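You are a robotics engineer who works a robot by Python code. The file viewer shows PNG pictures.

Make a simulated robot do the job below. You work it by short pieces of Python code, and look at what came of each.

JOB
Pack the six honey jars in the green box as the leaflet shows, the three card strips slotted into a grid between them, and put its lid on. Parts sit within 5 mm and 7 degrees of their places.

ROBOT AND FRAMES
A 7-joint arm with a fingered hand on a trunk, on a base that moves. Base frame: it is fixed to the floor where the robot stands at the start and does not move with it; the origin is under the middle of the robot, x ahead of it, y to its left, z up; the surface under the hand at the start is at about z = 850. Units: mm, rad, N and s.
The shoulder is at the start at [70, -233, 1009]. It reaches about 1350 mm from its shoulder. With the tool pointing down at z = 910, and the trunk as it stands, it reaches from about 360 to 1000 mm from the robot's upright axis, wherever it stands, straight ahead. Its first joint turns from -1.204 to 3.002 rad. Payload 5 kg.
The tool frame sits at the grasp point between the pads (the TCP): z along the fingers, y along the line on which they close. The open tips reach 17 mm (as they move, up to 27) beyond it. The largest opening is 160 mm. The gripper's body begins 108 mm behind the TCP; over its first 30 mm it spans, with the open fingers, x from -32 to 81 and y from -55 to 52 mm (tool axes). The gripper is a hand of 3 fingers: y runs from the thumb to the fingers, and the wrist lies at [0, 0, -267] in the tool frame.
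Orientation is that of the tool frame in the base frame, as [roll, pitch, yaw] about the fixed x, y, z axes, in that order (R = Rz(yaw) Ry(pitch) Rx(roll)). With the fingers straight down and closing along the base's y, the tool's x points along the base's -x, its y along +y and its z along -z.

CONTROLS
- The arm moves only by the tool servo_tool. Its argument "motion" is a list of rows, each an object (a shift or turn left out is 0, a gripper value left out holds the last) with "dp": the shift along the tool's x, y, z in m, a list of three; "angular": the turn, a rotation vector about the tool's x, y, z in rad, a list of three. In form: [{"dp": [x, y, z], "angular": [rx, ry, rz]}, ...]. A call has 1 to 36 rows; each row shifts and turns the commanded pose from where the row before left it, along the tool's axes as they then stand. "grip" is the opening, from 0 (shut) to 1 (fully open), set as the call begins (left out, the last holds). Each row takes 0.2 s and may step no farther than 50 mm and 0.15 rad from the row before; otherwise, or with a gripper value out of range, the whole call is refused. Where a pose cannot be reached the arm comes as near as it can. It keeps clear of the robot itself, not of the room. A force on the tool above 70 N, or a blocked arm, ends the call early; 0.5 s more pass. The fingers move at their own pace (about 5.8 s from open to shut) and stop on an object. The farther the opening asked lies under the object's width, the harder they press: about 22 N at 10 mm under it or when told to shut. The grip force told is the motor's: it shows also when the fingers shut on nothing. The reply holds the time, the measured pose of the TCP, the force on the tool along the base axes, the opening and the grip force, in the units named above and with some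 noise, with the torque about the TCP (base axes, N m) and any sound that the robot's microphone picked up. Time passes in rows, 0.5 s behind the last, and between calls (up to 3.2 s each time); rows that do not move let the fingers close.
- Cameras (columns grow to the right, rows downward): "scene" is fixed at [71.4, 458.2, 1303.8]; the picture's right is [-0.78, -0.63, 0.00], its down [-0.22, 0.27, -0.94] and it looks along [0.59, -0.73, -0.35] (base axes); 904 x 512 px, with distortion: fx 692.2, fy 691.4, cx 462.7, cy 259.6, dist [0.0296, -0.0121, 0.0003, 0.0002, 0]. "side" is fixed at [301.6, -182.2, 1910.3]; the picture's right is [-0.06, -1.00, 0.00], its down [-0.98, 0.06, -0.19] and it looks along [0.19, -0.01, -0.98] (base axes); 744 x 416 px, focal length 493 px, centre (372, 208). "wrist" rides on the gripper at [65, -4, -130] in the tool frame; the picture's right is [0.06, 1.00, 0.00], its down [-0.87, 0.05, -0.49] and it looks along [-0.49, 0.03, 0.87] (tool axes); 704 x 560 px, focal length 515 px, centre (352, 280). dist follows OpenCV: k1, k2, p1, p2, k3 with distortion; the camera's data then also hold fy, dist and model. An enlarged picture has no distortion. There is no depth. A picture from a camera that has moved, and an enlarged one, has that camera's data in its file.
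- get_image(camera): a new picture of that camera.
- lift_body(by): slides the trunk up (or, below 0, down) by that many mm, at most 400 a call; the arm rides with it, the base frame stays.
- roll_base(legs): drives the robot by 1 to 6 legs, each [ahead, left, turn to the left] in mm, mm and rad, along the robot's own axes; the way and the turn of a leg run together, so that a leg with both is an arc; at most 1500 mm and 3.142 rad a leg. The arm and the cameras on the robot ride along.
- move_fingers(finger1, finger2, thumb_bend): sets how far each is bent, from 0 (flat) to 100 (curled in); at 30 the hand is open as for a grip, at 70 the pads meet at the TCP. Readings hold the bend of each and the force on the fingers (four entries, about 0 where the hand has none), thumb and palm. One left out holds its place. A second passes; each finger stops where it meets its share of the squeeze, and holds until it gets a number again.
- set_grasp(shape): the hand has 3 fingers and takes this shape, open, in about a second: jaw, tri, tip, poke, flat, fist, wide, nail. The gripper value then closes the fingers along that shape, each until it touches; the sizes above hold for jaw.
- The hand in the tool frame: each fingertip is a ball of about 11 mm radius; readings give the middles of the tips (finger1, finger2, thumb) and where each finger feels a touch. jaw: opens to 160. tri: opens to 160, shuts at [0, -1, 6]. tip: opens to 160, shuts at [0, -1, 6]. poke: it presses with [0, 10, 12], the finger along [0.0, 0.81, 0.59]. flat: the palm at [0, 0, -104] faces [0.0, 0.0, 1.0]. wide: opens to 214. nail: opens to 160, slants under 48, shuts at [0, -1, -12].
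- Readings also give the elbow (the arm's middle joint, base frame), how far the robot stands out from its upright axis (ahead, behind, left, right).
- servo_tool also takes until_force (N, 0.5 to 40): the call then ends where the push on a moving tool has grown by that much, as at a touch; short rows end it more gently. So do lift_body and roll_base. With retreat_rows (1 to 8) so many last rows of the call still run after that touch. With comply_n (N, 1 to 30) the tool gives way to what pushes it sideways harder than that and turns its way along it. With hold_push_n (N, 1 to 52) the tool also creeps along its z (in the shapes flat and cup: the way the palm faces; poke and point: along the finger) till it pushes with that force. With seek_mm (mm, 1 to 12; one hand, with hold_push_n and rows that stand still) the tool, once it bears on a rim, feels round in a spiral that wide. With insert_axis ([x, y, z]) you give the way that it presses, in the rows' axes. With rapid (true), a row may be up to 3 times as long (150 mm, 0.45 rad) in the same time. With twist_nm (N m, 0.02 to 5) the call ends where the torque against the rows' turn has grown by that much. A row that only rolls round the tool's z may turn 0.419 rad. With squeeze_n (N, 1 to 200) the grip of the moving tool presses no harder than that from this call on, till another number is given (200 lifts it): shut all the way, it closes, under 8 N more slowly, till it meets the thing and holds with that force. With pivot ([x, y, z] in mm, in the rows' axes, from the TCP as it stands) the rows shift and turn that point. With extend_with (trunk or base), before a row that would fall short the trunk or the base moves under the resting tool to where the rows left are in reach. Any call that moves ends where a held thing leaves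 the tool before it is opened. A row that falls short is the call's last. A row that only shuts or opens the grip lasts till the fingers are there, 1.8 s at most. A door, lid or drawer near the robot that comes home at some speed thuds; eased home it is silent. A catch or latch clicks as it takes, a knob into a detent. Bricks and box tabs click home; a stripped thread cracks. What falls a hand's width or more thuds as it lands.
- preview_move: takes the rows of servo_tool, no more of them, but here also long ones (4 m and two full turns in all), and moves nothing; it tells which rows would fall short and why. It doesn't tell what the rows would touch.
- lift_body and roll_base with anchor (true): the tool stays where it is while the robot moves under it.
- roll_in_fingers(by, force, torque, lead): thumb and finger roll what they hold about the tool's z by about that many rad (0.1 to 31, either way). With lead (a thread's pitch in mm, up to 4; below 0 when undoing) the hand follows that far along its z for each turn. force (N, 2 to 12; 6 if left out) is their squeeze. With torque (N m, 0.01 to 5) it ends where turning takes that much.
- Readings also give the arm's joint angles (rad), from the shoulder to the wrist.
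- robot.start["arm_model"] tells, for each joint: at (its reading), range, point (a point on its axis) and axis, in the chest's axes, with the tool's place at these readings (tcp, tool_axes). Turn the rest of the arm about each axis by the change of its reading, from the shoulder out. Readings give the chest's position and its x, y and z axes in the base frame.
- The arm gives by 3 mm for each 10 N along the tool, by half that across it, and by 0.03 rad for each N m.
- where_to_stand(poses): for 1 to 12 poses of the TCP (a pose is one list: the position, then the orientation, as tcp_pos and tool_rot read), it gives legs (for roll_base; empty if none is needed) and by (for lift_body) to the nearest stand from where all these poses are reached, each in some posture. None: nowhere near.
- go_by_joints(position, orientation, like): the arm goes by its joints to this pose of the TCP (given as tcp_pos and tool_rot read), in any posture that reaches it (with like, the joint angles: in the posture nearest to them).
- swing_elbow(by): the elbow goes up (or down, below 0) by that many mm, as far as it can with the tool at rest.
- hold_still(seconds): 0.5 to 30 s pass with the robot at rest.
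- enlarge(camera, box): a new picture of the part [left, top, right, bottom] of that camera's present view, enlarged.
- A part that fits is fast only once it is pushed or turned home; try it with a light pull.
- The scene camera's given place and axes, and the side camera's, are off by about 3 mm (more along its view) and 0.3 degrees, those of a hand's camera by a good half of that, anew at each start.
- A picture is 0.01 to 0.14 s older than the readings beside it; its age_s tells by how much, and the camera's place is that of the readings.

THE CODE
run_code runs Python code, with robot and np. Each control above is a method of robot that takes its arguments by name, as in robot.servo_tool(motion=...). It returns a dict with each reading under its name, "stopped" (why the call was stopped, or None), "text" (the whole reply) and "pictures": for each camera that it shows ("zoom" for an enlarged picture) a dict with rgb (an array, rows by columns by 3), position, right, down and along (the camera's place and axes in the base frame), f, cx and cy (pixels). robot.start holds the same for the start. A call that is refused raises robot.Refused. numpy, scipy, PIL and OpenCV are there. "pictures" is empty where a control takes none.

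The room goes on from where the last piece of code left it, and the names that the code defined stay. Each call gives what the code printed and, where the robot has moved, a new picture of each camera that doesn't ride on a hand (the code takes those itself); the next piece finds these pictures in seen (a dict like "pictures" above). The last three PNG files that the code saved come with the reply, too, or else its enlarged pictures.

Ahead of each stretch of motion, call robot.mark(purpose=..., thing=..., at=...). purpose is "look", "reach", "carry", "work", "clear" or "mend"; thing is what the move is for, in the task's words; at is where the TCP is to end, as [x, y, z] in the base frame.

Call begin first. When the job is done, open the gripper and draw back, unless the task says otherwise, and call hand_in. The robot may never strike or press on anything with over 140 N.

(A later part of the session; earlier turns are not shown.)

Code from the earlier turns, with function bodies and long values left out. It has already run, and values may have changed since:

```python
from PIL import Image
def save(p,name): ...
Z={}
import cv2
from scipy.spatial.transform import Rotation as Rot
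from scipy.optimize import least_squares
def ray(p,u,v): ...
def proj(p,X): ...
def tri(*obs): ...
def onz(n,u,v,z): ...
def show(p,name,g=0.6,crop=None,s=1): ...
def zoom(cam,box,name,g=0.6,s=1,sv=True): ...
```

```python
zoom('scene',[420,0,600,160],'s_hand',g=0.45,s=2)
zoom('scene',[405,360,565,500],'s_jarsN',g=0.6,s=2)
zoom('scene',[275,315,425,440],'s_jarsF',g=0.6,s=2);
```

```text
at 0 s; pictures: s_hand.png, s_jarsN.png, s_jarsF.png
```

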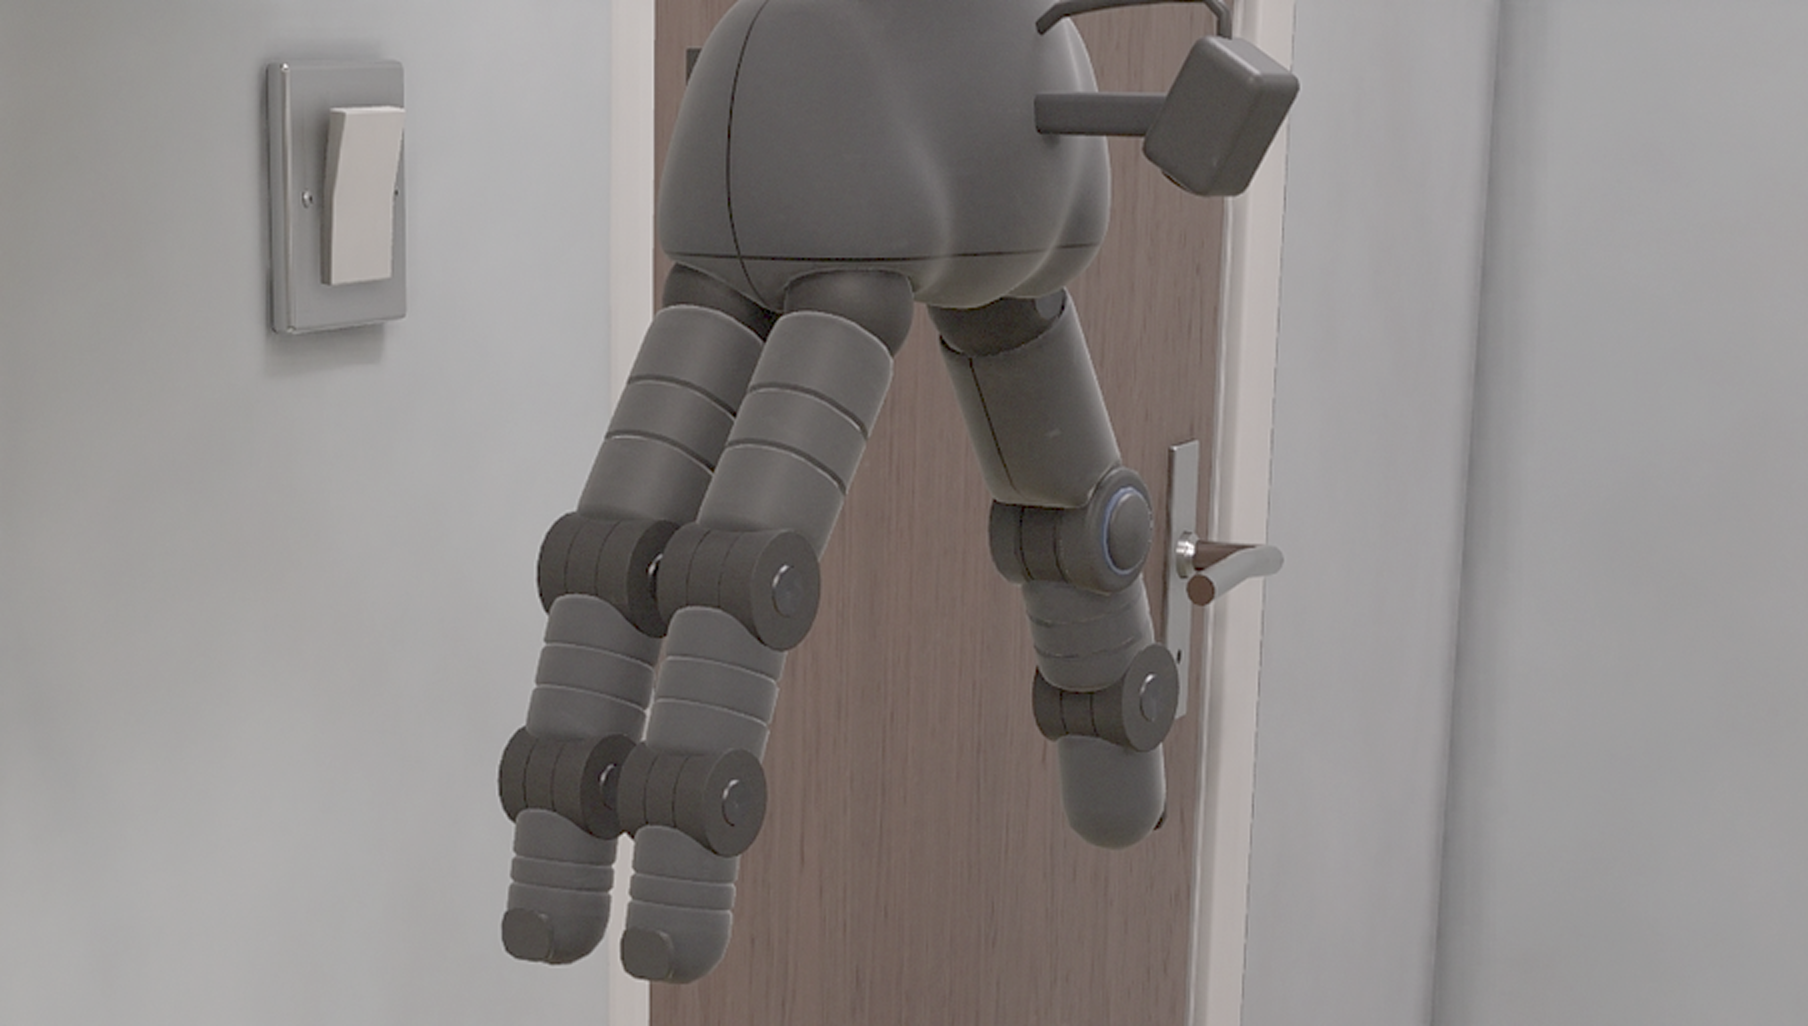

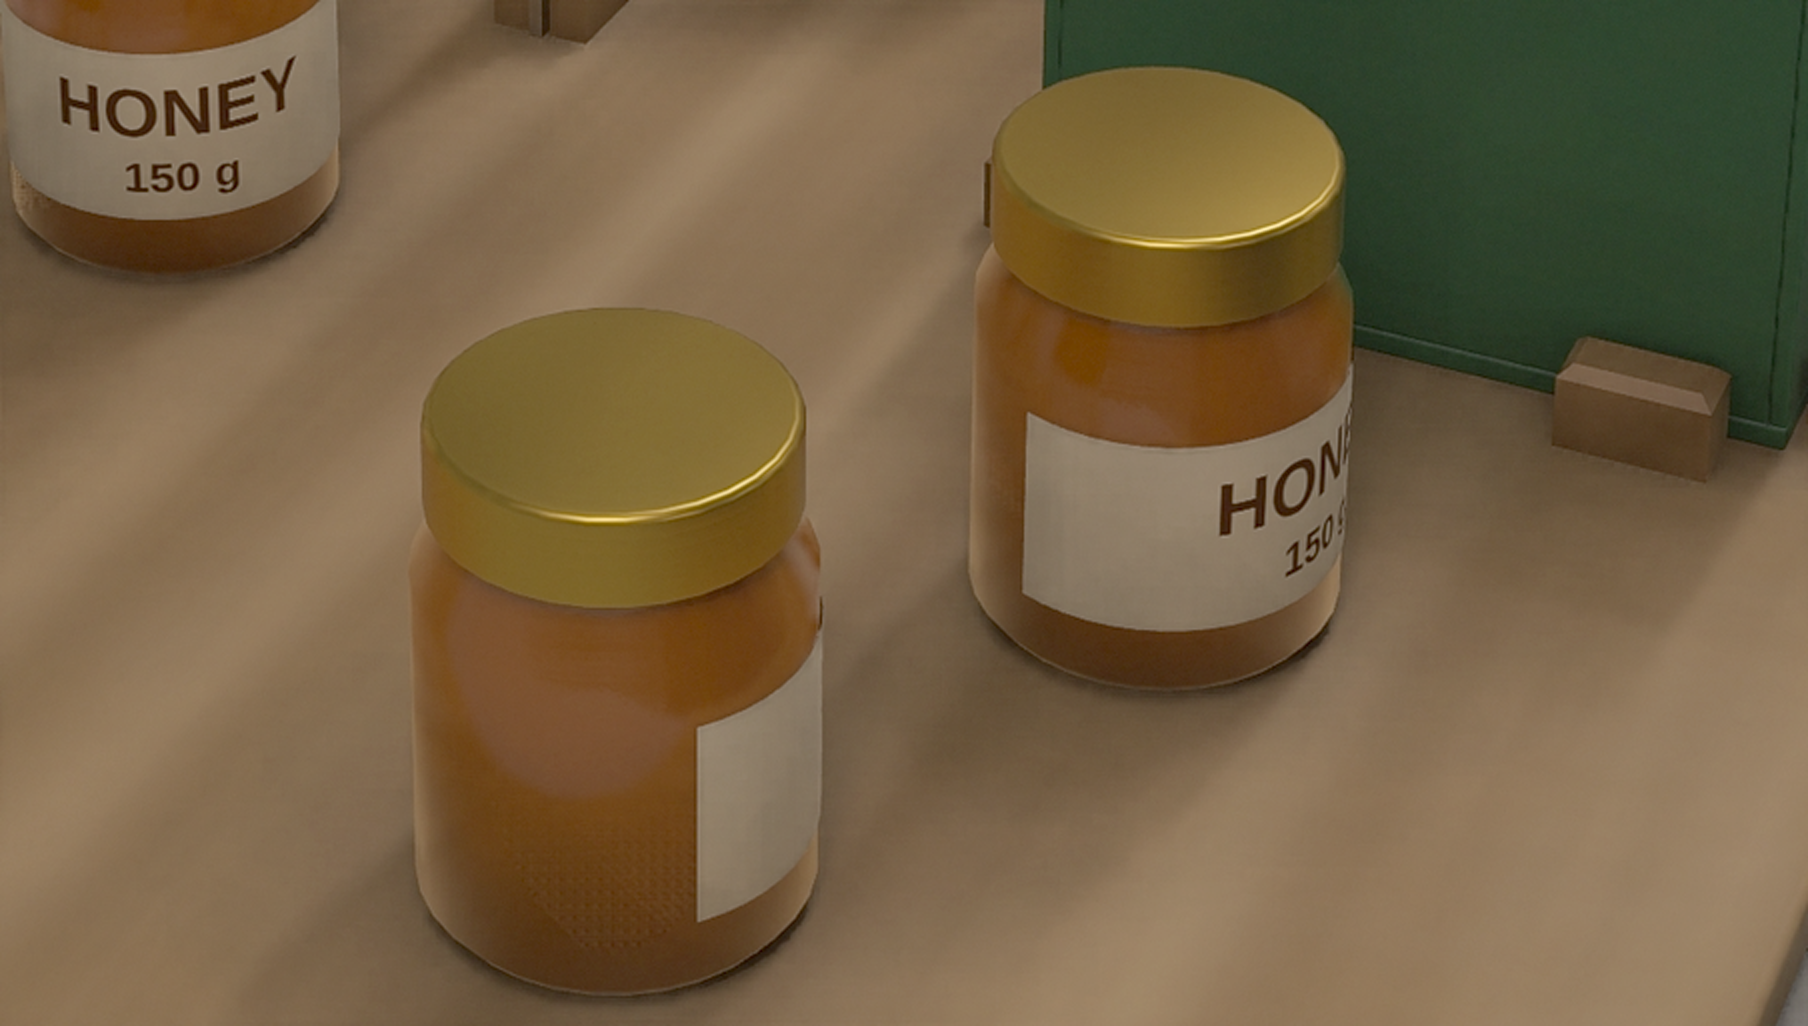

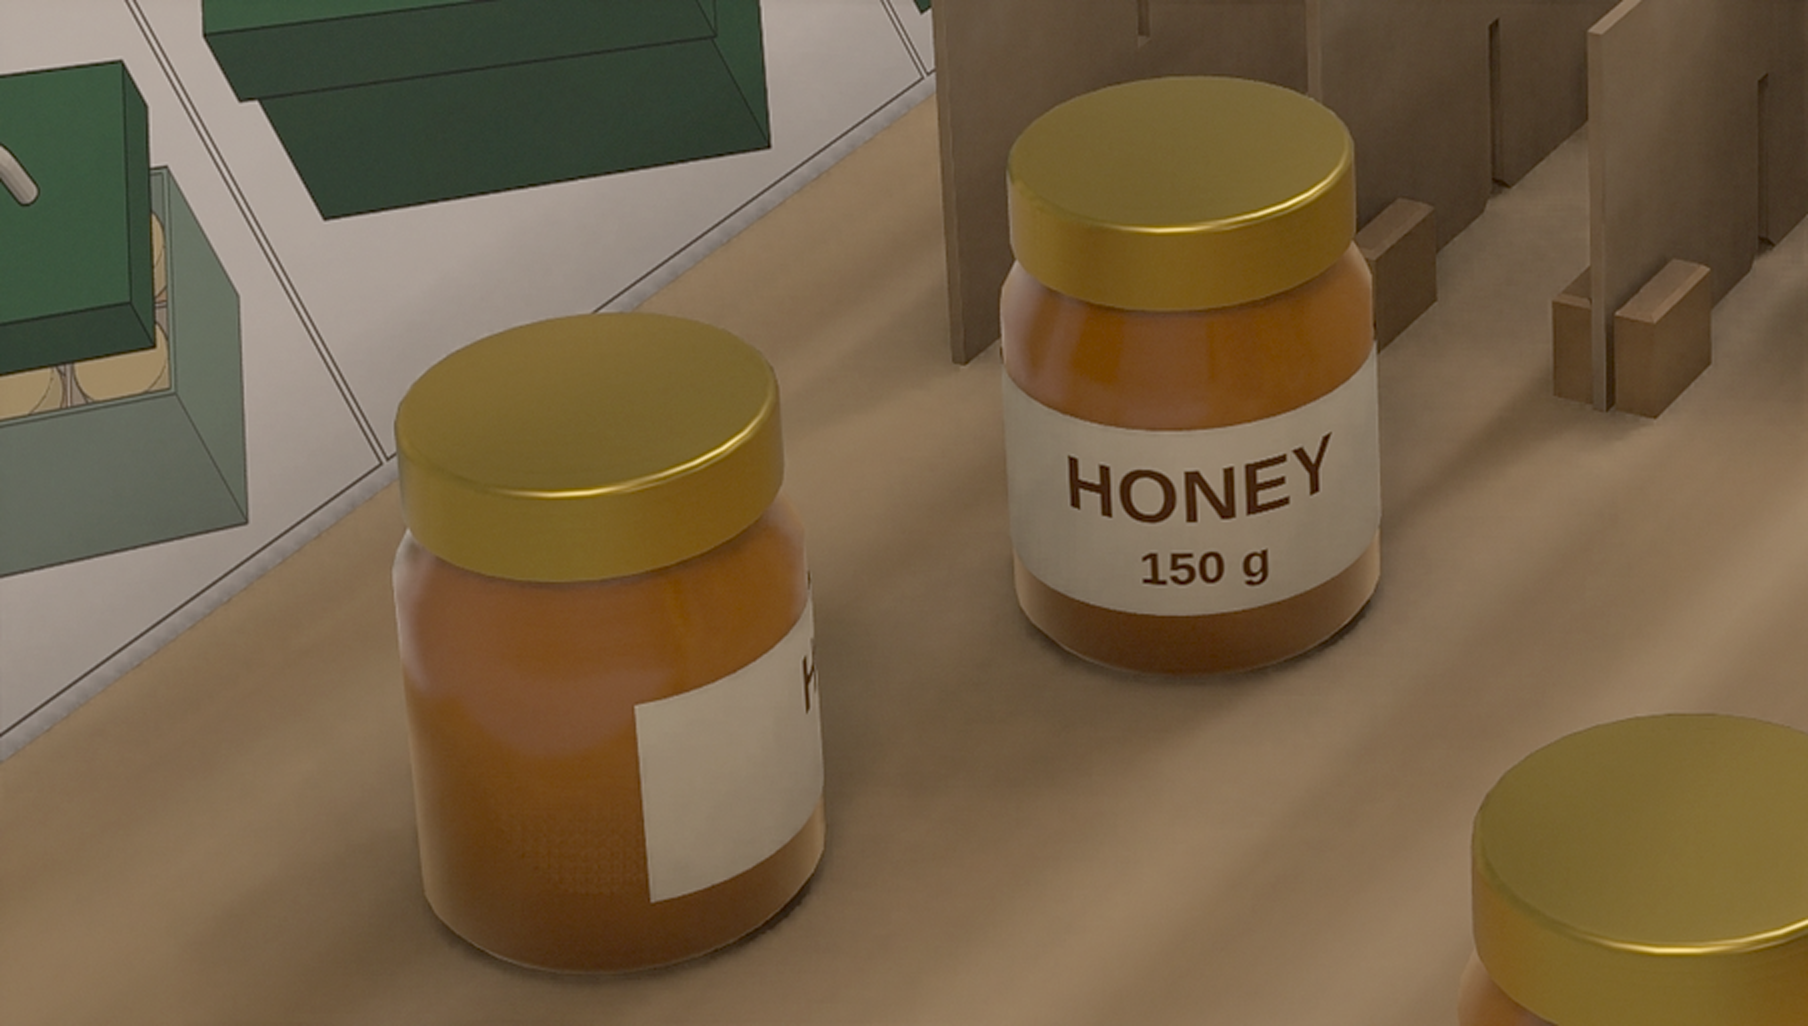

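```python
zoom('side',[226,212,350,281],'t_jarsN',g=0.6,s=2)
zoom('side',[218,128,342,197],'t_jarsF',g=0.6,s=2)
zoom('scene',[430,80,580,165],'s_tips',g=0.4,s=2);
```

```text
at 0 s; pictures: t_jarsN.png, t_jarsF.png, s_tips.png
```

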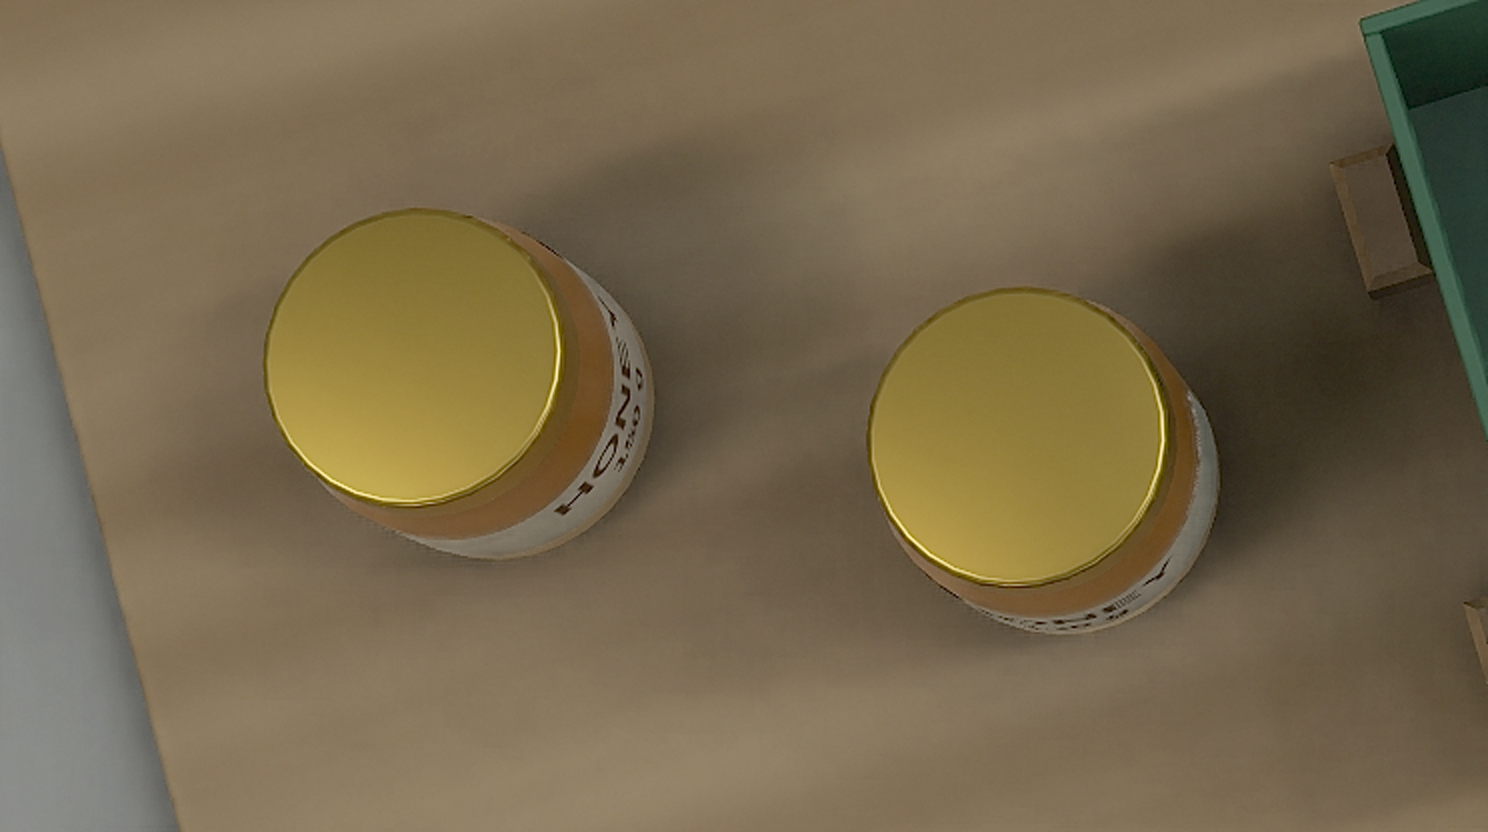

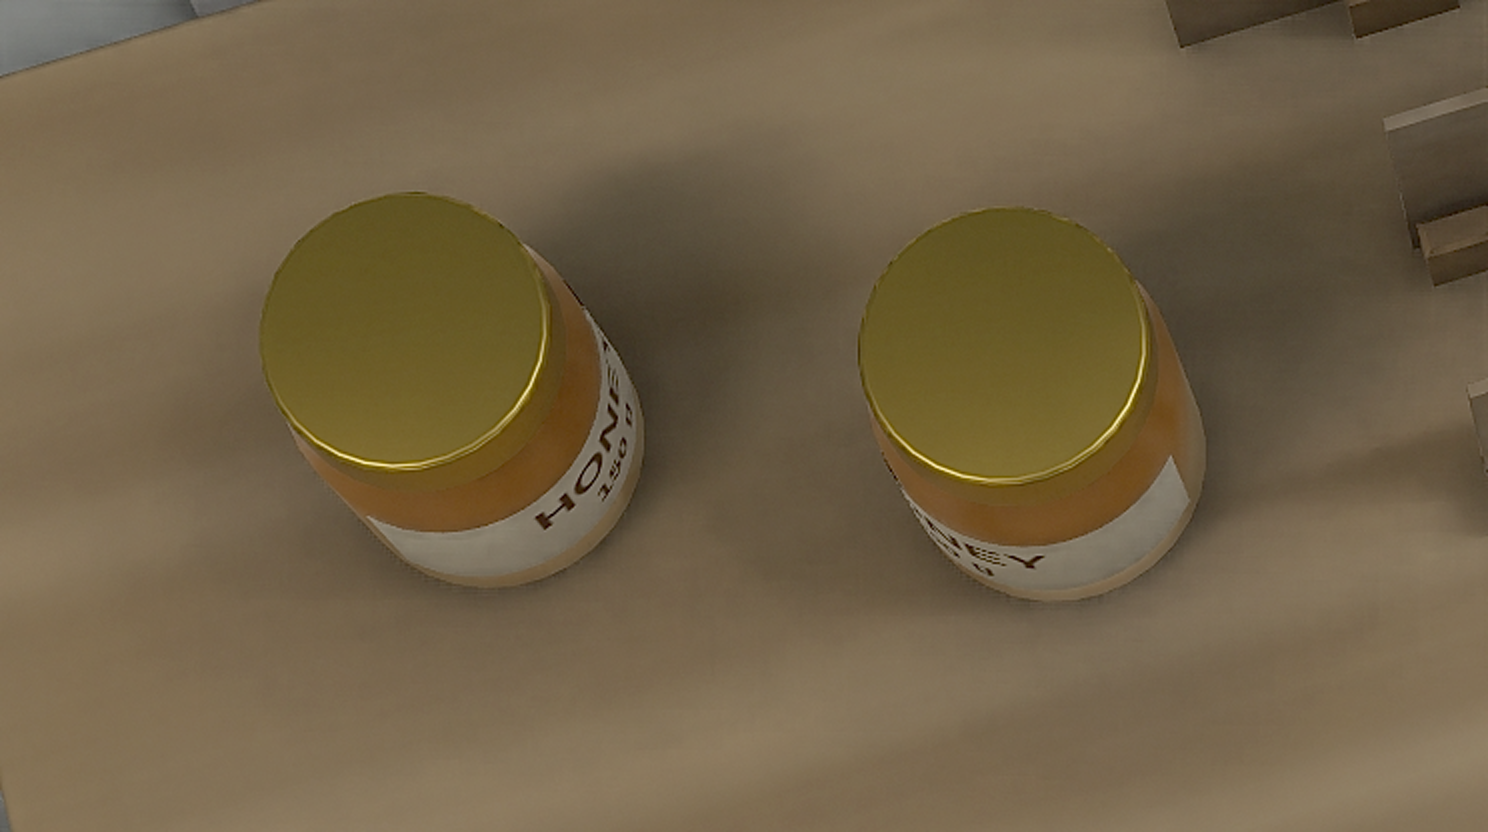

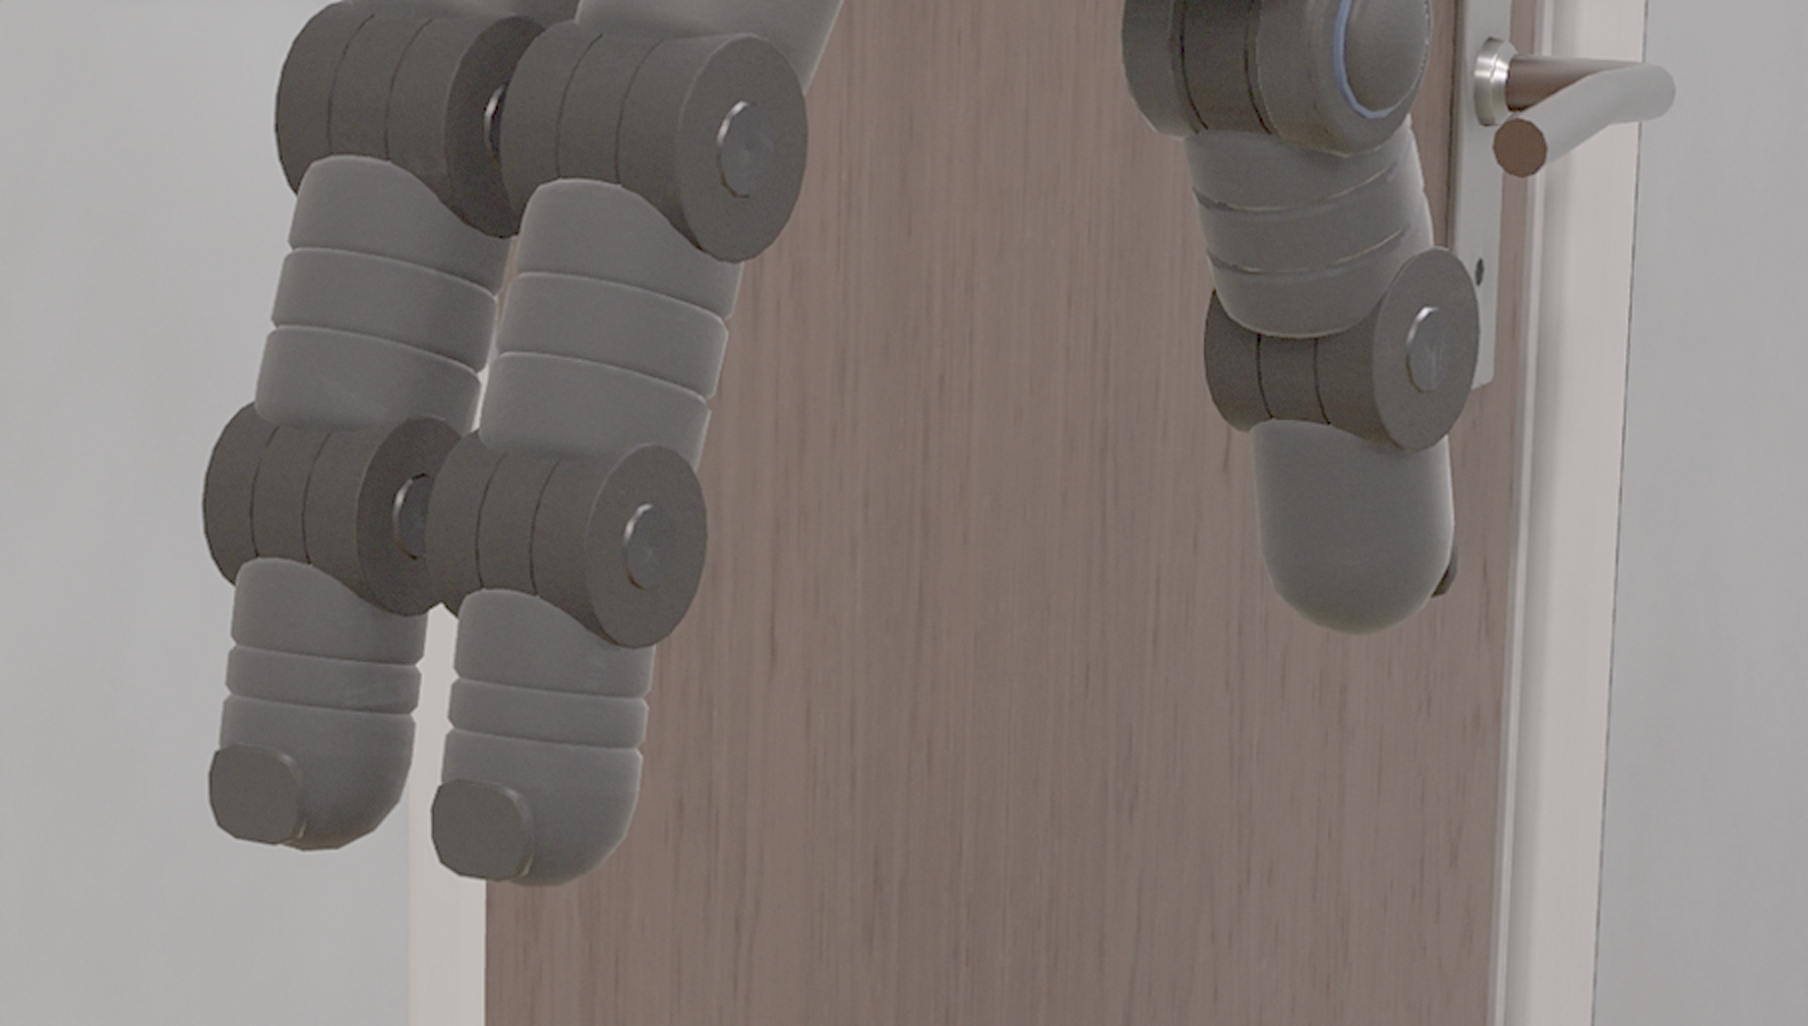

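```python
for n in Z:
    Z[n].setdefault('cam',{'s':'scene','t':'side','w':'wrist'}[n[0]])
CAM={'scene':np.zeros(6),'side':np.zeros(6),'wrist':np.zeros(6)}
def corr(p,C=None):
    C=CAM if C is None else C
    c=C[p['cam']]
    M=np.stack([p['right'],p['down'],p['along']],1)
    U,_,Vt=np.linalg.svd(M); M=U@Vt
    M2=M@Rot.from_rotvec(c[3:]).as_matrix()
    q=dict(p); q['position']=np.array(p['position'])+M@c[:3]; q['right'],q['down'],q['along']=M2.T
    return q
def Rz(a): return Rot.from_euler('z',a).as_matrix()
P0=dict(zb=858.5,bx=448,by=-233,ba=0.243,bW=122,bL=185.5,bH=82.5,
 H=66,T=3,LL=174,LS=114,pitch=60,ch=10,
 Lx=711,Ly=-166,La=0.243,Lt=0,Bx=660,By=-177,Ba=.243,Bt=0,Ax=611,Ay=-189,Aa=.243,At=0,
 jH=76,j1x=455,j1y=20,j2x=435,j2y=-70,j3x=630,j3y=40,j4x=620,j4y=-55)
def strip(P,k,sx,y,zf):  # sx -1 near,+1 far
    R=Rz(P[k+'a'])@Rot.from_euler('y',P[k+'t']).as_matrix()
    return np.array([P[k+'x'],P[k+'y'],P['zb']])+R@np.array([sx*P['T']/2,y,zf*P['H']])
def boxp(P,x,y,z): return np.array([P['bx'],P['by'],P['zb']])+Rz(P['ba'])@np.array([x,y,z])
OBS=[]
def add(n,u,v,f,s=2,w=1): OBS.append((n,u/s,v/s,f,w))
def S(k,sx,e,zf): return lambda P: strip(P,k,sx,e*(P['LL'] if k=='L' else P['LS'])/2,zf)
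def CH(sx,e,e2): return lambda P: strip(P,'L',sx,e*P['pitch']/2+e2*P['ch']/2,1)
def BX(sx,sy,zf): return lambda P: boxp(P,sx*P['bW']/2,sy*P['bL']/2,zf*P['bH'])
def J(i): return lambda P: np.array([P['j%dx'%i],P['j%dy'%i],P['zb']+P['jH']])
n='w0_strips'
for uv,f in [((328,365),S('A',-1,-1,1)),((1232,201),S('A',-1,1,1)),((329,383),S('A',1,-1,1)),((1233,218),S('A',1,1,1)),((249,275),S('A',-1,-1,0)),
 ((354,723),S('B',-1,-1,1)),((1196,582),S('B',-1,1,1)),((355,739),S('B',1,-1,1)),((1196,598),S('B',1,1,1)),((276,590),S('B',-1,-1,0)),
 ((177,1069),S('L',-1,-1,1)),((178,1080),S('L',1,-1,1)),((127,897),S('L',-1,-1,0)),((1163,728),S('L',-1,1,0)),
 ((528,1013),CH(-1,-1,-1)),((594,1002),CH(-1,-1,1)),((937,949),CH(-1,1,-1)),((1005,937),CH(-1,1,1))]: add(n,*uv,f)
n='s_strips6'
for uv,f in [((102,585),S('L',1,1,1)),((120,591),S('L',-1,1,1)),((882,48),S('L',1,-1,1)),((898,52),S('L',-1,-1,1)),
 ((380,410),CH(-1,1,1)),((363,406),CH(1,1,1)),((428,376),CH(-1,1,-1)),((411,372),CH(1,1,-1)),((648,224),CH(-1,-1,1)),((632,220),CH(1,-1,1)),((688,196),CH(-1,-1,-1)),((673,192),CH(1,-1,-1)),
 ((651,563),S('B',1,1,1)),((669,568),S('B',-1,1,1)),((1134,197),S('B',1,-1,1)),((1150,202),S('B',-1,-1,1)),
 ((1066,649),S('A',1,1,1)),((1085,654),S('A',-1,1,1)),((1517,264),S('A',1,-1,1)),((1534,268),S('A',-1,-1,1))]: add(n,*uv,f)
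add('s_jarsF',965,365,S('L',-1,1,0)); add('s_jarsF',1606,411,S('A',-1,1,0))
n='t_strips6'
for uv,f in [((177,243),S('L',1,1,1)),((180,254),S('L',-1,1,1)),((221,383),S('L',-1,1,0)),
 ((466,156),CH(1,1,1)),((469,168),CH(-1,1,1)),((518,141),CH(1,1,-1)),((522,153),CH(-1,1,-1)),((795,59),CH(1,-1,1)),((798,71),CH(-1,-1,1)),((847,43),CH(1,-1,-1)),((850,55),CH(-1,-1,-1)),
 ((424,455),S('B',1,1,1)),((427,467),S('B',-1,1,1)),((1057,267),S('B',1,-1,1)),((1060,279),S('B',-1,-1,1)),
 ((507,721),S('A',1,1,1)),((510,733),S('A',-1,1,1)),((1145,529),S('A',1,-1,1)),((1148,541),S('A',-1,-1,1))]: add(n,*uv,f)
for uv,f in [((270,273),BX(1,1,1)),((1030,39),BX(1,-1,1)),((1204,544),BX(-1,-1,1)),((428,790),BX(-1,1,1)),((438,811),BX(-1,1,0))]: add('t_box6',*uv,f)
for uv,f in [((60,708),BX(1,1,1)),((655,55),BX(1,-1,1)),((1738,235),BX(-1,-1,1)),((1336,968),BX(-1,1,1))]: add('s_box6',*uv,f)
add('s_jarsN',1785,450,BX(-1,1,0))
for n,uv,i in [('t_jarsN',(415,358),1),('t_jarsN',(1018,438),2),('t_jarsF',(406,331.5),3),('t_jarsF',(1004,347.5),4),('s_jarsN',(614,413),1),('s_jarsN',(1169,156),2),('s_jarsF',(587,403),3),('s_jarsF',(1181,153),4)]: add(n,*uv,J(i),w=0.6)
def BA(P0,OBS,verbose=True):
    keys=list(P0)
    def un(x):
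        return dict(zip(keys,x[18:])),{'scene':x[0:6],'side':x[6:12],'wrist':x[12:18]}
    def res(x):
        P,C=un(x); cache={}
        r=[]
        for n,u,v,f,w in OBS:
            if n not in cache: cache[n]=corr(Z[n],C)
            r+=list(w*(proj(cache[n],f(P))-[u,v]))
        s=np.array([2,2,4,.004,.004,.004])
        r+=list(C['scene']/s)+list(C['side']/s)+list(C['wrist']/(s*0.6))
        return np.array(r)
    x0=np.r_[CAM['scene'],CAM['side'],CAM['wrist'],[P0[k] for k in keys]]
    o=least_squares(res,x0,x_scale='jac')
    P,C=un(o.x); sd=np.sqrt(np.diag(np.linalg.pinv(o.jac.T@o.jac)))
    if verbose:
        print('rms',np.sqrt(np.mean(o.fun[:-18]**2)),'max',np.abs(o.fun[:-18]).max())
        print({k:(round(P[k],4),round(s,3)) for k,s in zip(keys,sd[18:])})
        for k in C: print(k,C[k][:3],np.degrees(C[k][3:]))
    return P,C,o
P,C,o=BA(P0,OBS)
rr=o.fun[:-18].reshape(-1,2)
for ob,r in zip(OBS,rr):
    if np.abs(r).max()>1.3: print(ob[:3],r)
```

```text
rms 0.3827112968538534 max 1.369058228233584
{'zb': (np.float64(865.0753), np.float64(2.167)), 'bx': (np.float64(442.5784), np.float64(1.362)), 'by': (np.float64(-231.1455), np.float64(1.162)), 'ba': (np.float64(0.2434), np.float64(0.002)), 'bW': (np.float64(122.5714), np.float64(0.469)), 'bL': (np.float64(182.8823), np.float64(0.699)), 'bH': (np.float64(83.3502), np.float64(0.413)), 'H': (np.float64(65.6158), np.float64(0.332)), 'T': (np.float64(2.2316), np.float64(0.082)), 'LL': (np.float64(174.8698), np.float64(0.636)), 'LS': (np.float64(114.829), np.float64(0.414)), 'pitch': (np.float64(59.8741), np.float64(0.256)), 'ch': (np.float64(9.7802), np.float64(0.156)), 'Lx': (np.float64(704.9124), np.float64(1.707)), 'Ly': (np.float64(-166.1596), np.float64(1.252)), 'La': (np.float64(0.2435), np.float64(0.002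)), 'Lt': (np.float64(-0.0015), np.float64(0.004)), 'Bx': (np.float64(656.5), np.float64(1.639)), 'By': (np.float64(-177.9709), np.float64(1.22)), 'Ba': (np.float64(0.2419), np.float64(0.002)), 'Bt': (np.float64(-0.0053), np.float64(0.006)), 'Ax': (np.float64(607.7113), np.float64(1.524)), 'Ay': (np.float64(-190.063), np.float64(1.186)), 'Aa': (np.float64(0.2431), np.float64(0.002)), 'At': (np.float64(-0.0006), np.float64(0.004)), 'jH': (np.float64(71.8728), np.float64(0.489)), 'j1x': (np.float64(435.3533), np.float64(1.381)), 'j1y': (np.float64(31.0642), np.float64(1.457)), 'j2x': (np.float64(416.0721), np.float64(1.38)), 'j2y': (np.float64(-67.6068), np.float64(1.305)), 'j3x': (np.float64(613.7115), np.float64(1.532)), 'j3y': (np.float64(45.5392), np.float64(1.541)), 'j4x': (np.float64(604.6798), np.float64(1.512)), 'j4y': (np.float64(-56.1294), np.float64(1.371))}
scene [ 0.13 -1.14 -4.74] [ 0.24  0.25 -0.  ]
side [-0.58  0.31  4.72] [-0.23  0.    0.07]
wrist [-0.39  0.12  0.71] [-0.03 -0.04 -0.14]
('s_strips6', 205.5, 186.0) [-0.94  1.31]
('s_strips6', 575.0, 101.0) [ 0.51 -1.37]
at 0 s; pictures: none, as the robot has not moved
```

```python
CAM.update(C)
def Rtool(yaw):  # yaw 0 = start attitude (tool y along +y)
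    return Rz(yaw)@np.diag([-1.,1,-1])
def pose(r): return np.array(r['tcp_pos'],float),Rot.from_euler('xyz',r['tool_rot']).as_matrix()
def rows_from(p0,R0,pts):
    rows=[]
    for p,R in pts:
        rows.append({'dp':[float(x) for x in R0.T@(np.asarray(p)-p0)/1000],'angular':[float(x) for x in Rot.from_matrix(R0.T@R).as_rotvec()]})
        p0,R0=np.asarray(p,float),R
    return rows
def ctri(*obs): return tri(*[(corr(Z[n]),u,v) for n,u,v in obs])
def conz(n,u,v,z): return onz(corr(Z[n]),u,v,z)
zt=P['zb']+P['jH']
j5=conz('t_strips',470.5,331.5,zt); print(j5,conz('s_strips',719,163,zt))
j6=conz('s_lid',794,141,zt); print(j6)
print('cap dia',np.linalg.norm(conz('t_jarsN',867/2,438/2,zt-1)-conz('t_jarsN',1169/2,438/2,zt-1)),np.linalg.norm(conz('s_jarsN',421/2,421/2,zt-1)-conz('s_jarsN',807/2,421/2,zt-1)))
print('body dia',np.linalg.norm(conz('s_jarsN',414/2,860/2,P['zb']+4)-conz('s_jarsN',821/2,850/2,P['zb']+4)))
p0,R0=pose(robot.start); a=P['ba']
keys=[([705,-166,990],a-np.pi/2),([705,-166,922],a-np.pi/2),([705,-166,1030],a-np.pi/2),([442,-231,1030],a-np.pi/2),([442,-231,925],a-np.pi/2),([442,-231,1000],a-np.pi/2),([650,-150,1000],a-np.pi/2),([650,-150,922],a-np.pi/2),([650,-150,1030],a-np.pi/2),([420,-267,1030],a),([420,-267,925],a),([406,-209,1030],a),([406,-209,925],a),([416,-68,1040],a),([416,-68,940],a),([435,31,1040],a),([435,31,940],a),([400,-180,1040],a),([j6[0],j6[1],1040],a),([j6[0],j6[1],940],a)]
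r=robot.preview_move(motion=rows_from(p0,R0,[(np.array(p,float),Rtool(y)) for p,y in keys])); print(r['text']); print(r.keys())
```

```text
[ 567.07 -221.62  936.95] [ 567.13 -221.72  936.95]
[ 495.49 -543.86  936.95]
cap dia 49.66730378218838 49.91334261393902
body dia 54.40318853479751
would fall short: row 1, 3, 11, 13, 14, 15, 16, 17, 18 (row 1: joint 2, 5 at its end (1 is at the shoulder); short by 9.0 mm and 0.052 rad; another posture of the arm reaches the last pose; with extend_with the robot looks for a place from which the rows are in reach)
fingertips at the last pose, as now bent (base frame): [[458.0, -459.0, 934.0], [487.0, -451.0, 934.0], [517.0, -632.0, 936.0]]
dict_keys(['stopped', 'text', 'would fall short', 'fingertips at the last pose, as now bent (base frame)', 'pictures'])
at 0 s; pictures: scene, side
```

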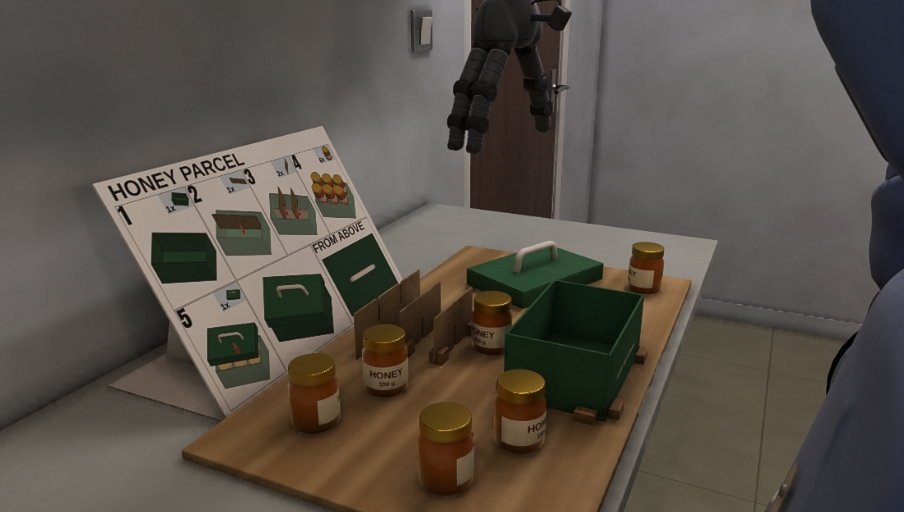

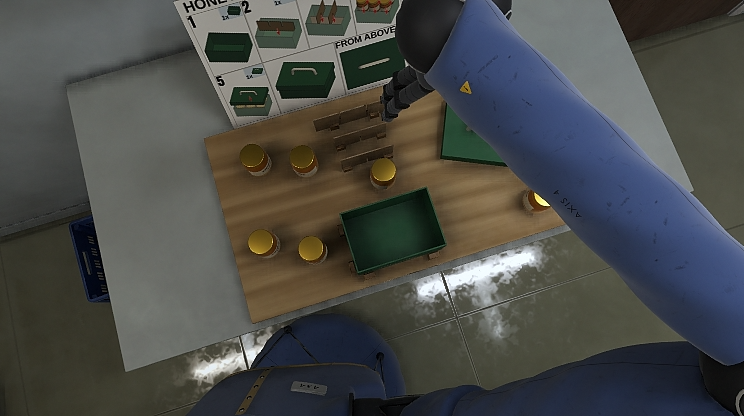

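```python
am=robot.start['arm_model']
q0=np.array(am['at']);QR=np.array(am['range']);PT=np.array(am['point']);AX=np.array(am['axis']);AX/=np.linalg.norm(AX,axis=1)[:,None]
CP=np.array(robot.start['chest position']);CA=np.array(robot.start['chest axes']).T
def fk(q,lift=0,full=False):
    R=np.eye(3);t=np.zeros(3);pts=[]
    for i in range(7):
        pts.append(R@PT[i]+t)
        Ri=Rot.from_rotvec(AX[i]*(q[i]-q0[i])).as_matrix()
        t=t+R@(PT[i]-Ri@PT[i]);R=R@Ri
    p=R@np.array(am['tcp'])+t;Rt=R@np.array(am['tool_axes']).T
    c=CP+[0,0,lift]
    if full: return [c+CA@x for x in pts]
    return c+CA@p,CA@Rt
print(fk(q0)); CA=CA.T; print(fk(q0)); CA=CA.T
def ik(p,R,lift,qi=None):
    mid=QR.mean(1)
    def res(q):
        pp,RR=fk(q,lift)
        m=np.minimum(q-QR[:,0],QR[:,1]-q)
        return np.r_[(pp-p),300*Rot.from_matrix(R.T@RR).as_rotvec(),0.5*np.exp(-m*4)]
    o=least_squares(res,q0 if qi is None else qi,max_nfev=60)
    q=o.x;m=np.minimum(q-QR[:,0],QR[:,1]-q)
    return q,m.min(),m.argmin()+1
K=[([705,-166,1030],a-np.pi/2),([705,-166,922],a-np.pi/2),([442,-231,1030],a-np.pi/2),([442,-231,925],a-np.pi/2),([406,-209,925],a),([406,-209,1040],a),([416,-68,940],a),([435,31,940],a),([435,31,1040],a),([613,45,940],a),([613,45,1040],a),([495,-544,940],a),([690,-460,930],a+np.pi/2)]
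for lift in [0,150,250,350,450,530]:
    out=[ik(np.array(p,float),Rtool(y),lift) for p,y in K]
    print(lift,[(round(m,2).item(),int(j)) for q,m,j in out])
    print('   q box',out[3][0],'elbow',fk(out[3][0],lift,True)[3],' jar1 elbow',fk(out[7][0],lift,True)[3])
r=robot.where_to_stand(poses=[list(map(float,p))+list(map(float,Rot.from_matrix(Rtool(y)).as_euler('xyz'))) for p,y in K[:12]]); print(r['text'])
```

```text
(array([ 614.3 , -312.25, 1143.1 ]), array([[-1.,  0.,  0.],
       [ 0.,  1., -0.],
       [-0., -0., -1.]]))
(array([ 613.5 , -311.15, 1149.1 ]), array([[-1.  ,  0.  ,  0.01],
       [ 0.  ,  1.  , -0.01],
       [-0.01, -0.01, -1.  ]]))
0 [(-0.07, 2), (-0.01, 2), (0.14, 4), (0.02, 4), (-0.05, 4), (0.09, 4), (-0.01, 2), (-0.2, 2), (-0.18, 2), (-0.25, 2), (-0.27, 2), (0.25, 2), (0.18, 2)]
   q box [-0.39  2.34  0.93  2.5  -1.14  0.68  2.91] elbow [ 245.55 -618.1  1379.91]  jar1 elbow [ 457.08 -403.77 1379.15]
150 [(0.0, 2), (0.01, 2), (-0.02, 4), (-0.07, 4), (-0.15, 4), (-0.09, 4), (-0.08, 2), (-0.27, 2), (-0.22, 2), (-0.25, 2), (-0.25, 2), (0.27, 4), (0.28, 2)]
   q box [-0.65  2.38  0.82  2.59 -1.03  0.3   2.98] elbow [ 345.47 -603.4  1480.65]  jar1 elbow [ 554.52 -369.15 1409.19]
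250 [(0.01, 2), (-0.02, 2), (-0.07, 4), (-0.06, 4), (-0.14, 4), (-0.15, 4), (-0.14, 2), (-0.31, 2), (-0.27, 2), (-0.27, 2), (-0.25, 2), (0.27, 4), (0.3, 2)]
   q box [-0.88  2.41  0.76  2.58 -0.99  0.03  2.97] elbow [ 421.64 -588.93 1516.11]  jar1 elbow [ 595.17 -345.13 1424.78]
350 [(-0.01, 2), (-0.07, 2), (-0.07, 4), (0.0, 4), (-0.07, 4), (-0.14, 4), (-0.21, 2), (-0.35, 2), (-0.31, 2), (-0.31, 2), (-0.27, 2), (0.31, 4), (0.21, 1)]
   q box [-1.07  2.48  0.64  2.51 -0.89 -0.2   2.92] elbow [ 484.66 -559.69 1553.1 ]  jar1 elbow [ 616.98 -322.55 1452.01]
450 [(-0.06, 2), (-0.14, 1), (-0.0, 4), (-0.07, 1), (-1.29, 4), (-0.08, 4), (-1.31, 4), (-1.34, 4), (-0.35, 2), (-0.36, 2), (-0.31, 2), (0.36, 1), (0.07, 1)]
   q box [-1.23  2.58  0.51  2.41 -0.72 -0.36  2.85] elbow [ 537.7  -515.5  1592.02]  jar1 elbow [ 620.38 -156.37 1375.42]
530 [(-0.12, 2), (-0.23, 1), (-0.04, 1), (-0.2, 1), (-1.34, 4), (-1.23, 4), (-1.35, 4), (-1.42, 4), (-1.33, 4), (-0.4, 2), (-0.35, 2), (0.14, 1), (-0.06, 1)]
   q box [-1.35  2.67  0.42  2.3  -0.57 -0.43  2.79] elbow [ 571.42 -475.09 1617.35]  jar1 elbow [ -37.79 -355.77  999.48]
legs: []
by: -100.0
at 0 s; pictures: scene, side
```

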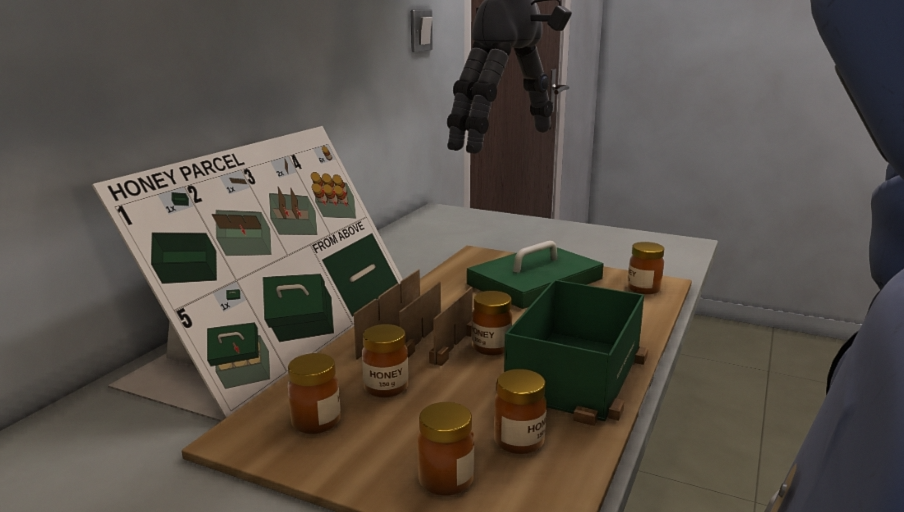

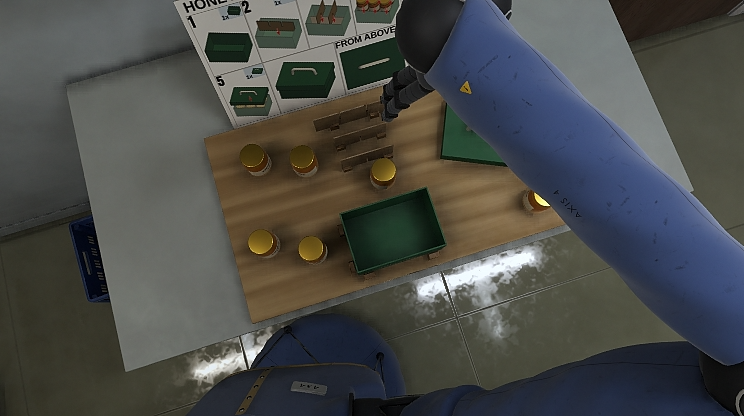

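```python
import time
def rv(ax,t):
    K_=np.array([[0,-ax[2],ax[1]],[ax[2],0,-ax[0]],[-ax[1],ax[0],0]]);return K_,K_@K_
KK=[rv(x,0) for x in AX];I3=np.eye(3);TCP0=np.array(am['tcp']);TA=np.array(am['tool_axes']).T
def fk(q,lift=0,full=False):
    R=I3;t=np.zeros(3);pts=[]
    for i in range(7):
        if full: pts.append(R@PT[i]+t)
        d=q[i]-q0[i];Ri=I3+np.sin(d)*KK[i][0]+(1-np.cos(d))*KK[i][1]
        t=t+R@(PT[i]-Ri@PT[i]);R=R@Ri
    c=CP+[0,0,lift]
    if full: return [c+CA@x for x in pts]
    return c+CA@(R@TCP0+t),CA@R@TA
def ik6(p,lift,qi=None):
    def res(q):
        pp,RR=fk(np.r_[q,0],lift)
        m=np.minimum(q-QR[:6,0],QR[:6,1]-q)
        return np.r_[(pp-p),300*(RR[:,2]-[0,0,-1]),0.5*np.exp(-m*4)]
    o=least_squares(res,q0[:6] if qi is None else qi,max_nfev=60,method='lm' if False else 'trf')
    q=o.x;m=np.minimum(q-QR[:6,0],QR[:6,1]-q)
    return q,m.min(),m.argmin()+1,np.abs(o.fun[:6]).max()
KP=np.array([[705,-166,1030],[705,-166,922],[406,-209,925],[420,-267,925],[416,-68,940],[435,31,940],[613,45,1040],[495,-544,940],[690,-460,1040]],float)
t0=time.time()
for (dx,dy,h) in [(-100,0,.5),(-150,100,.243),(-120,200,.243),(-100,300,.243),(-150,250,0),(-150,350,0),(-200,100,.5),(-160,200,.4)]:
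  for lift in [0,200]:
    out=[ik6(Rz(-h)@(p-[dx,dy,0]),lift) for p in KP]
    print((dx,dy,h,lift),[(round(m,2).item(),int(j)) for q,m,j,e in out])
print(time.time()-t0)
rng=np.random.default_rng(0)
for p in [KP[2],KP[6]]:
    S_=[]
    for i in range(25):
        q,m,j,e=ik6(p,-100,rng.uniform(QR[:6,0],QR[:6,1]))
        if e<2 and m>-0.1 and not any(np.abs(q-s).max()<.3 for s in S_): S_.append(q);print(p,q,round(m,2),j,fk(np.r_[q,0],-100,True)[3])
```

```text
(-100, 0, 0.5, 0) [(0.13, 2), (0.24, 2), (-0.06, 4), (-0.01, 4), (0.0, 4), (0.12, 4), (0.07, 2), (0.12, 2), (0.13, 2)]
(-100, 0, 0.5, 200) [(0.31, 2), (0.38, 2), (-0.15, 4), (-0.1, 4), (-0.11, 4), (0.02, 4), (0.19, 2), (0.3, 2), (0.33, 2)]
(-150, 100, 0.243, 0) [(0.03, 2), (0.13, 2), (0.16, 4), (0.22, 4), (0.18, 4), (0.14, 2), (-0.04, 2), (0.23, 2), (0.09, 2)]
(-150, 100, 0.243, 200) [(0.19, 2), (0.22, 2), (0.08, 4), (0.14, 4), (0.08, 4), (0.14, 2), (0.07, 2), (0.43, 2), (0.3, 2)]
(-120, 200, 0.243, 0) [(0.09, 2), (0.19, 2), (0.17, 4), (0.25, 2), (0.12, 4), (0.15, 4), (0.06, 2), (0.23, 2), (0.11, 2)]
(-120, 200, 0.243, 200) [(0.27, 2), (0.32, 2), (0.09, 4), (0.18, 4), (0.02, 4), (0.06, 4), (0.19, 2), (0.42, 2), (0.32, 2)]
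(-100, 300, 0.243, 0) [(0.12, 2), (0.23, 2), (0.22, 2), (0.21, 2), (0.13, 4), (0.12, 4), (0.11, 2), (0.24, 2), (0.12, 2)]
(-100, 300, 0.243, 200) [(0.31, 2), (0.38, 2), (0.17, 4), (0.28, 4), (0.03, 4), (0.02, 4), (0.27, 2), (0.43, 2), (0.34, 2)]
(-150, 250, 0, 0) [(-0.08, 2), (0.02, 2), (0.26, 2), (0.26, 2), (0.21, 2), (0.12, 2), (-0.1, 2), (0.22, 2), (-0.1, 2)]
(-150, 250, 0, 200) [(0.07, 2), (0.09, 2), (0.29, 4), (0.38, 4), (0.21, 4), (0.14, 2), (0.01, 2), (0.4, 2), (0.14, 2)]
(-150, 350, 0, 0) [(-0.06, 2), (0.05, 2), (0.26, 2), (0.26, 2), (0.24, 2), (0.19, 2), (-0.03, 2), (0.21, 2), (-0.1, 2)]
(-150, 350, 0, 200) [(0.11, 2), (0.14, 2), (0.4, 4), (0.43, 2), (0.27, 4), (0.26, 4), (0.1, 2), (0.4, 2), (0.1, 2)]
(-200, 100, 0.5, 0) [(0.12, 2), (0.23, 2), (0.18, 4), (0.22, 2), (0.17, 4), (0.24, 4), (0.08, 2), (0.18, 2), (0.14, 2)]
(-200, 100, 0.5, 200) [(0.31, 2), (0.39, 2), (0.1, 4), (0.18, 4), (0.08, 4), (0.14, 4), (0.24, 2), (0.37, 2), (0.35, 2)]
(-160, 200, 0.4, 0) [(0.12, 2), (0.23, 2), (0.21, 4), (0.2, 2), (0.14, 4), (0.17, 4), (0.1, 2), (0.21, 2), (0.14, 2)]
(-160, 200, 0.4, 200) [(0.32, 2), (0.4, 2), (0.13, 4), (0.22, 4), (0.04, 4), (0.07, 4), (0.27, 2), (0.39, 2), (0.35, 2)]
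2.4841761589050293
[ 406. -209.  925.] [ 2.79  0.82 -1.95  2.44 -1.3   0.93] 0.07 4 [ 224.5  -620.91 1286.46]
[ 406. -209.  925.] [-0.22  2.37  1.01  2.44 -1.16  0.93] 0.07 4 [ 181.66 -603.42 1317.75]
[ 613.   45. 1040.] [ 2.71  0.2  -2.1   1.73 -1.14  1.06] 0.26 1 [ 318.73 -310.91 1407.18]
at 0 s; pictures: none, as the robot has not moved
```

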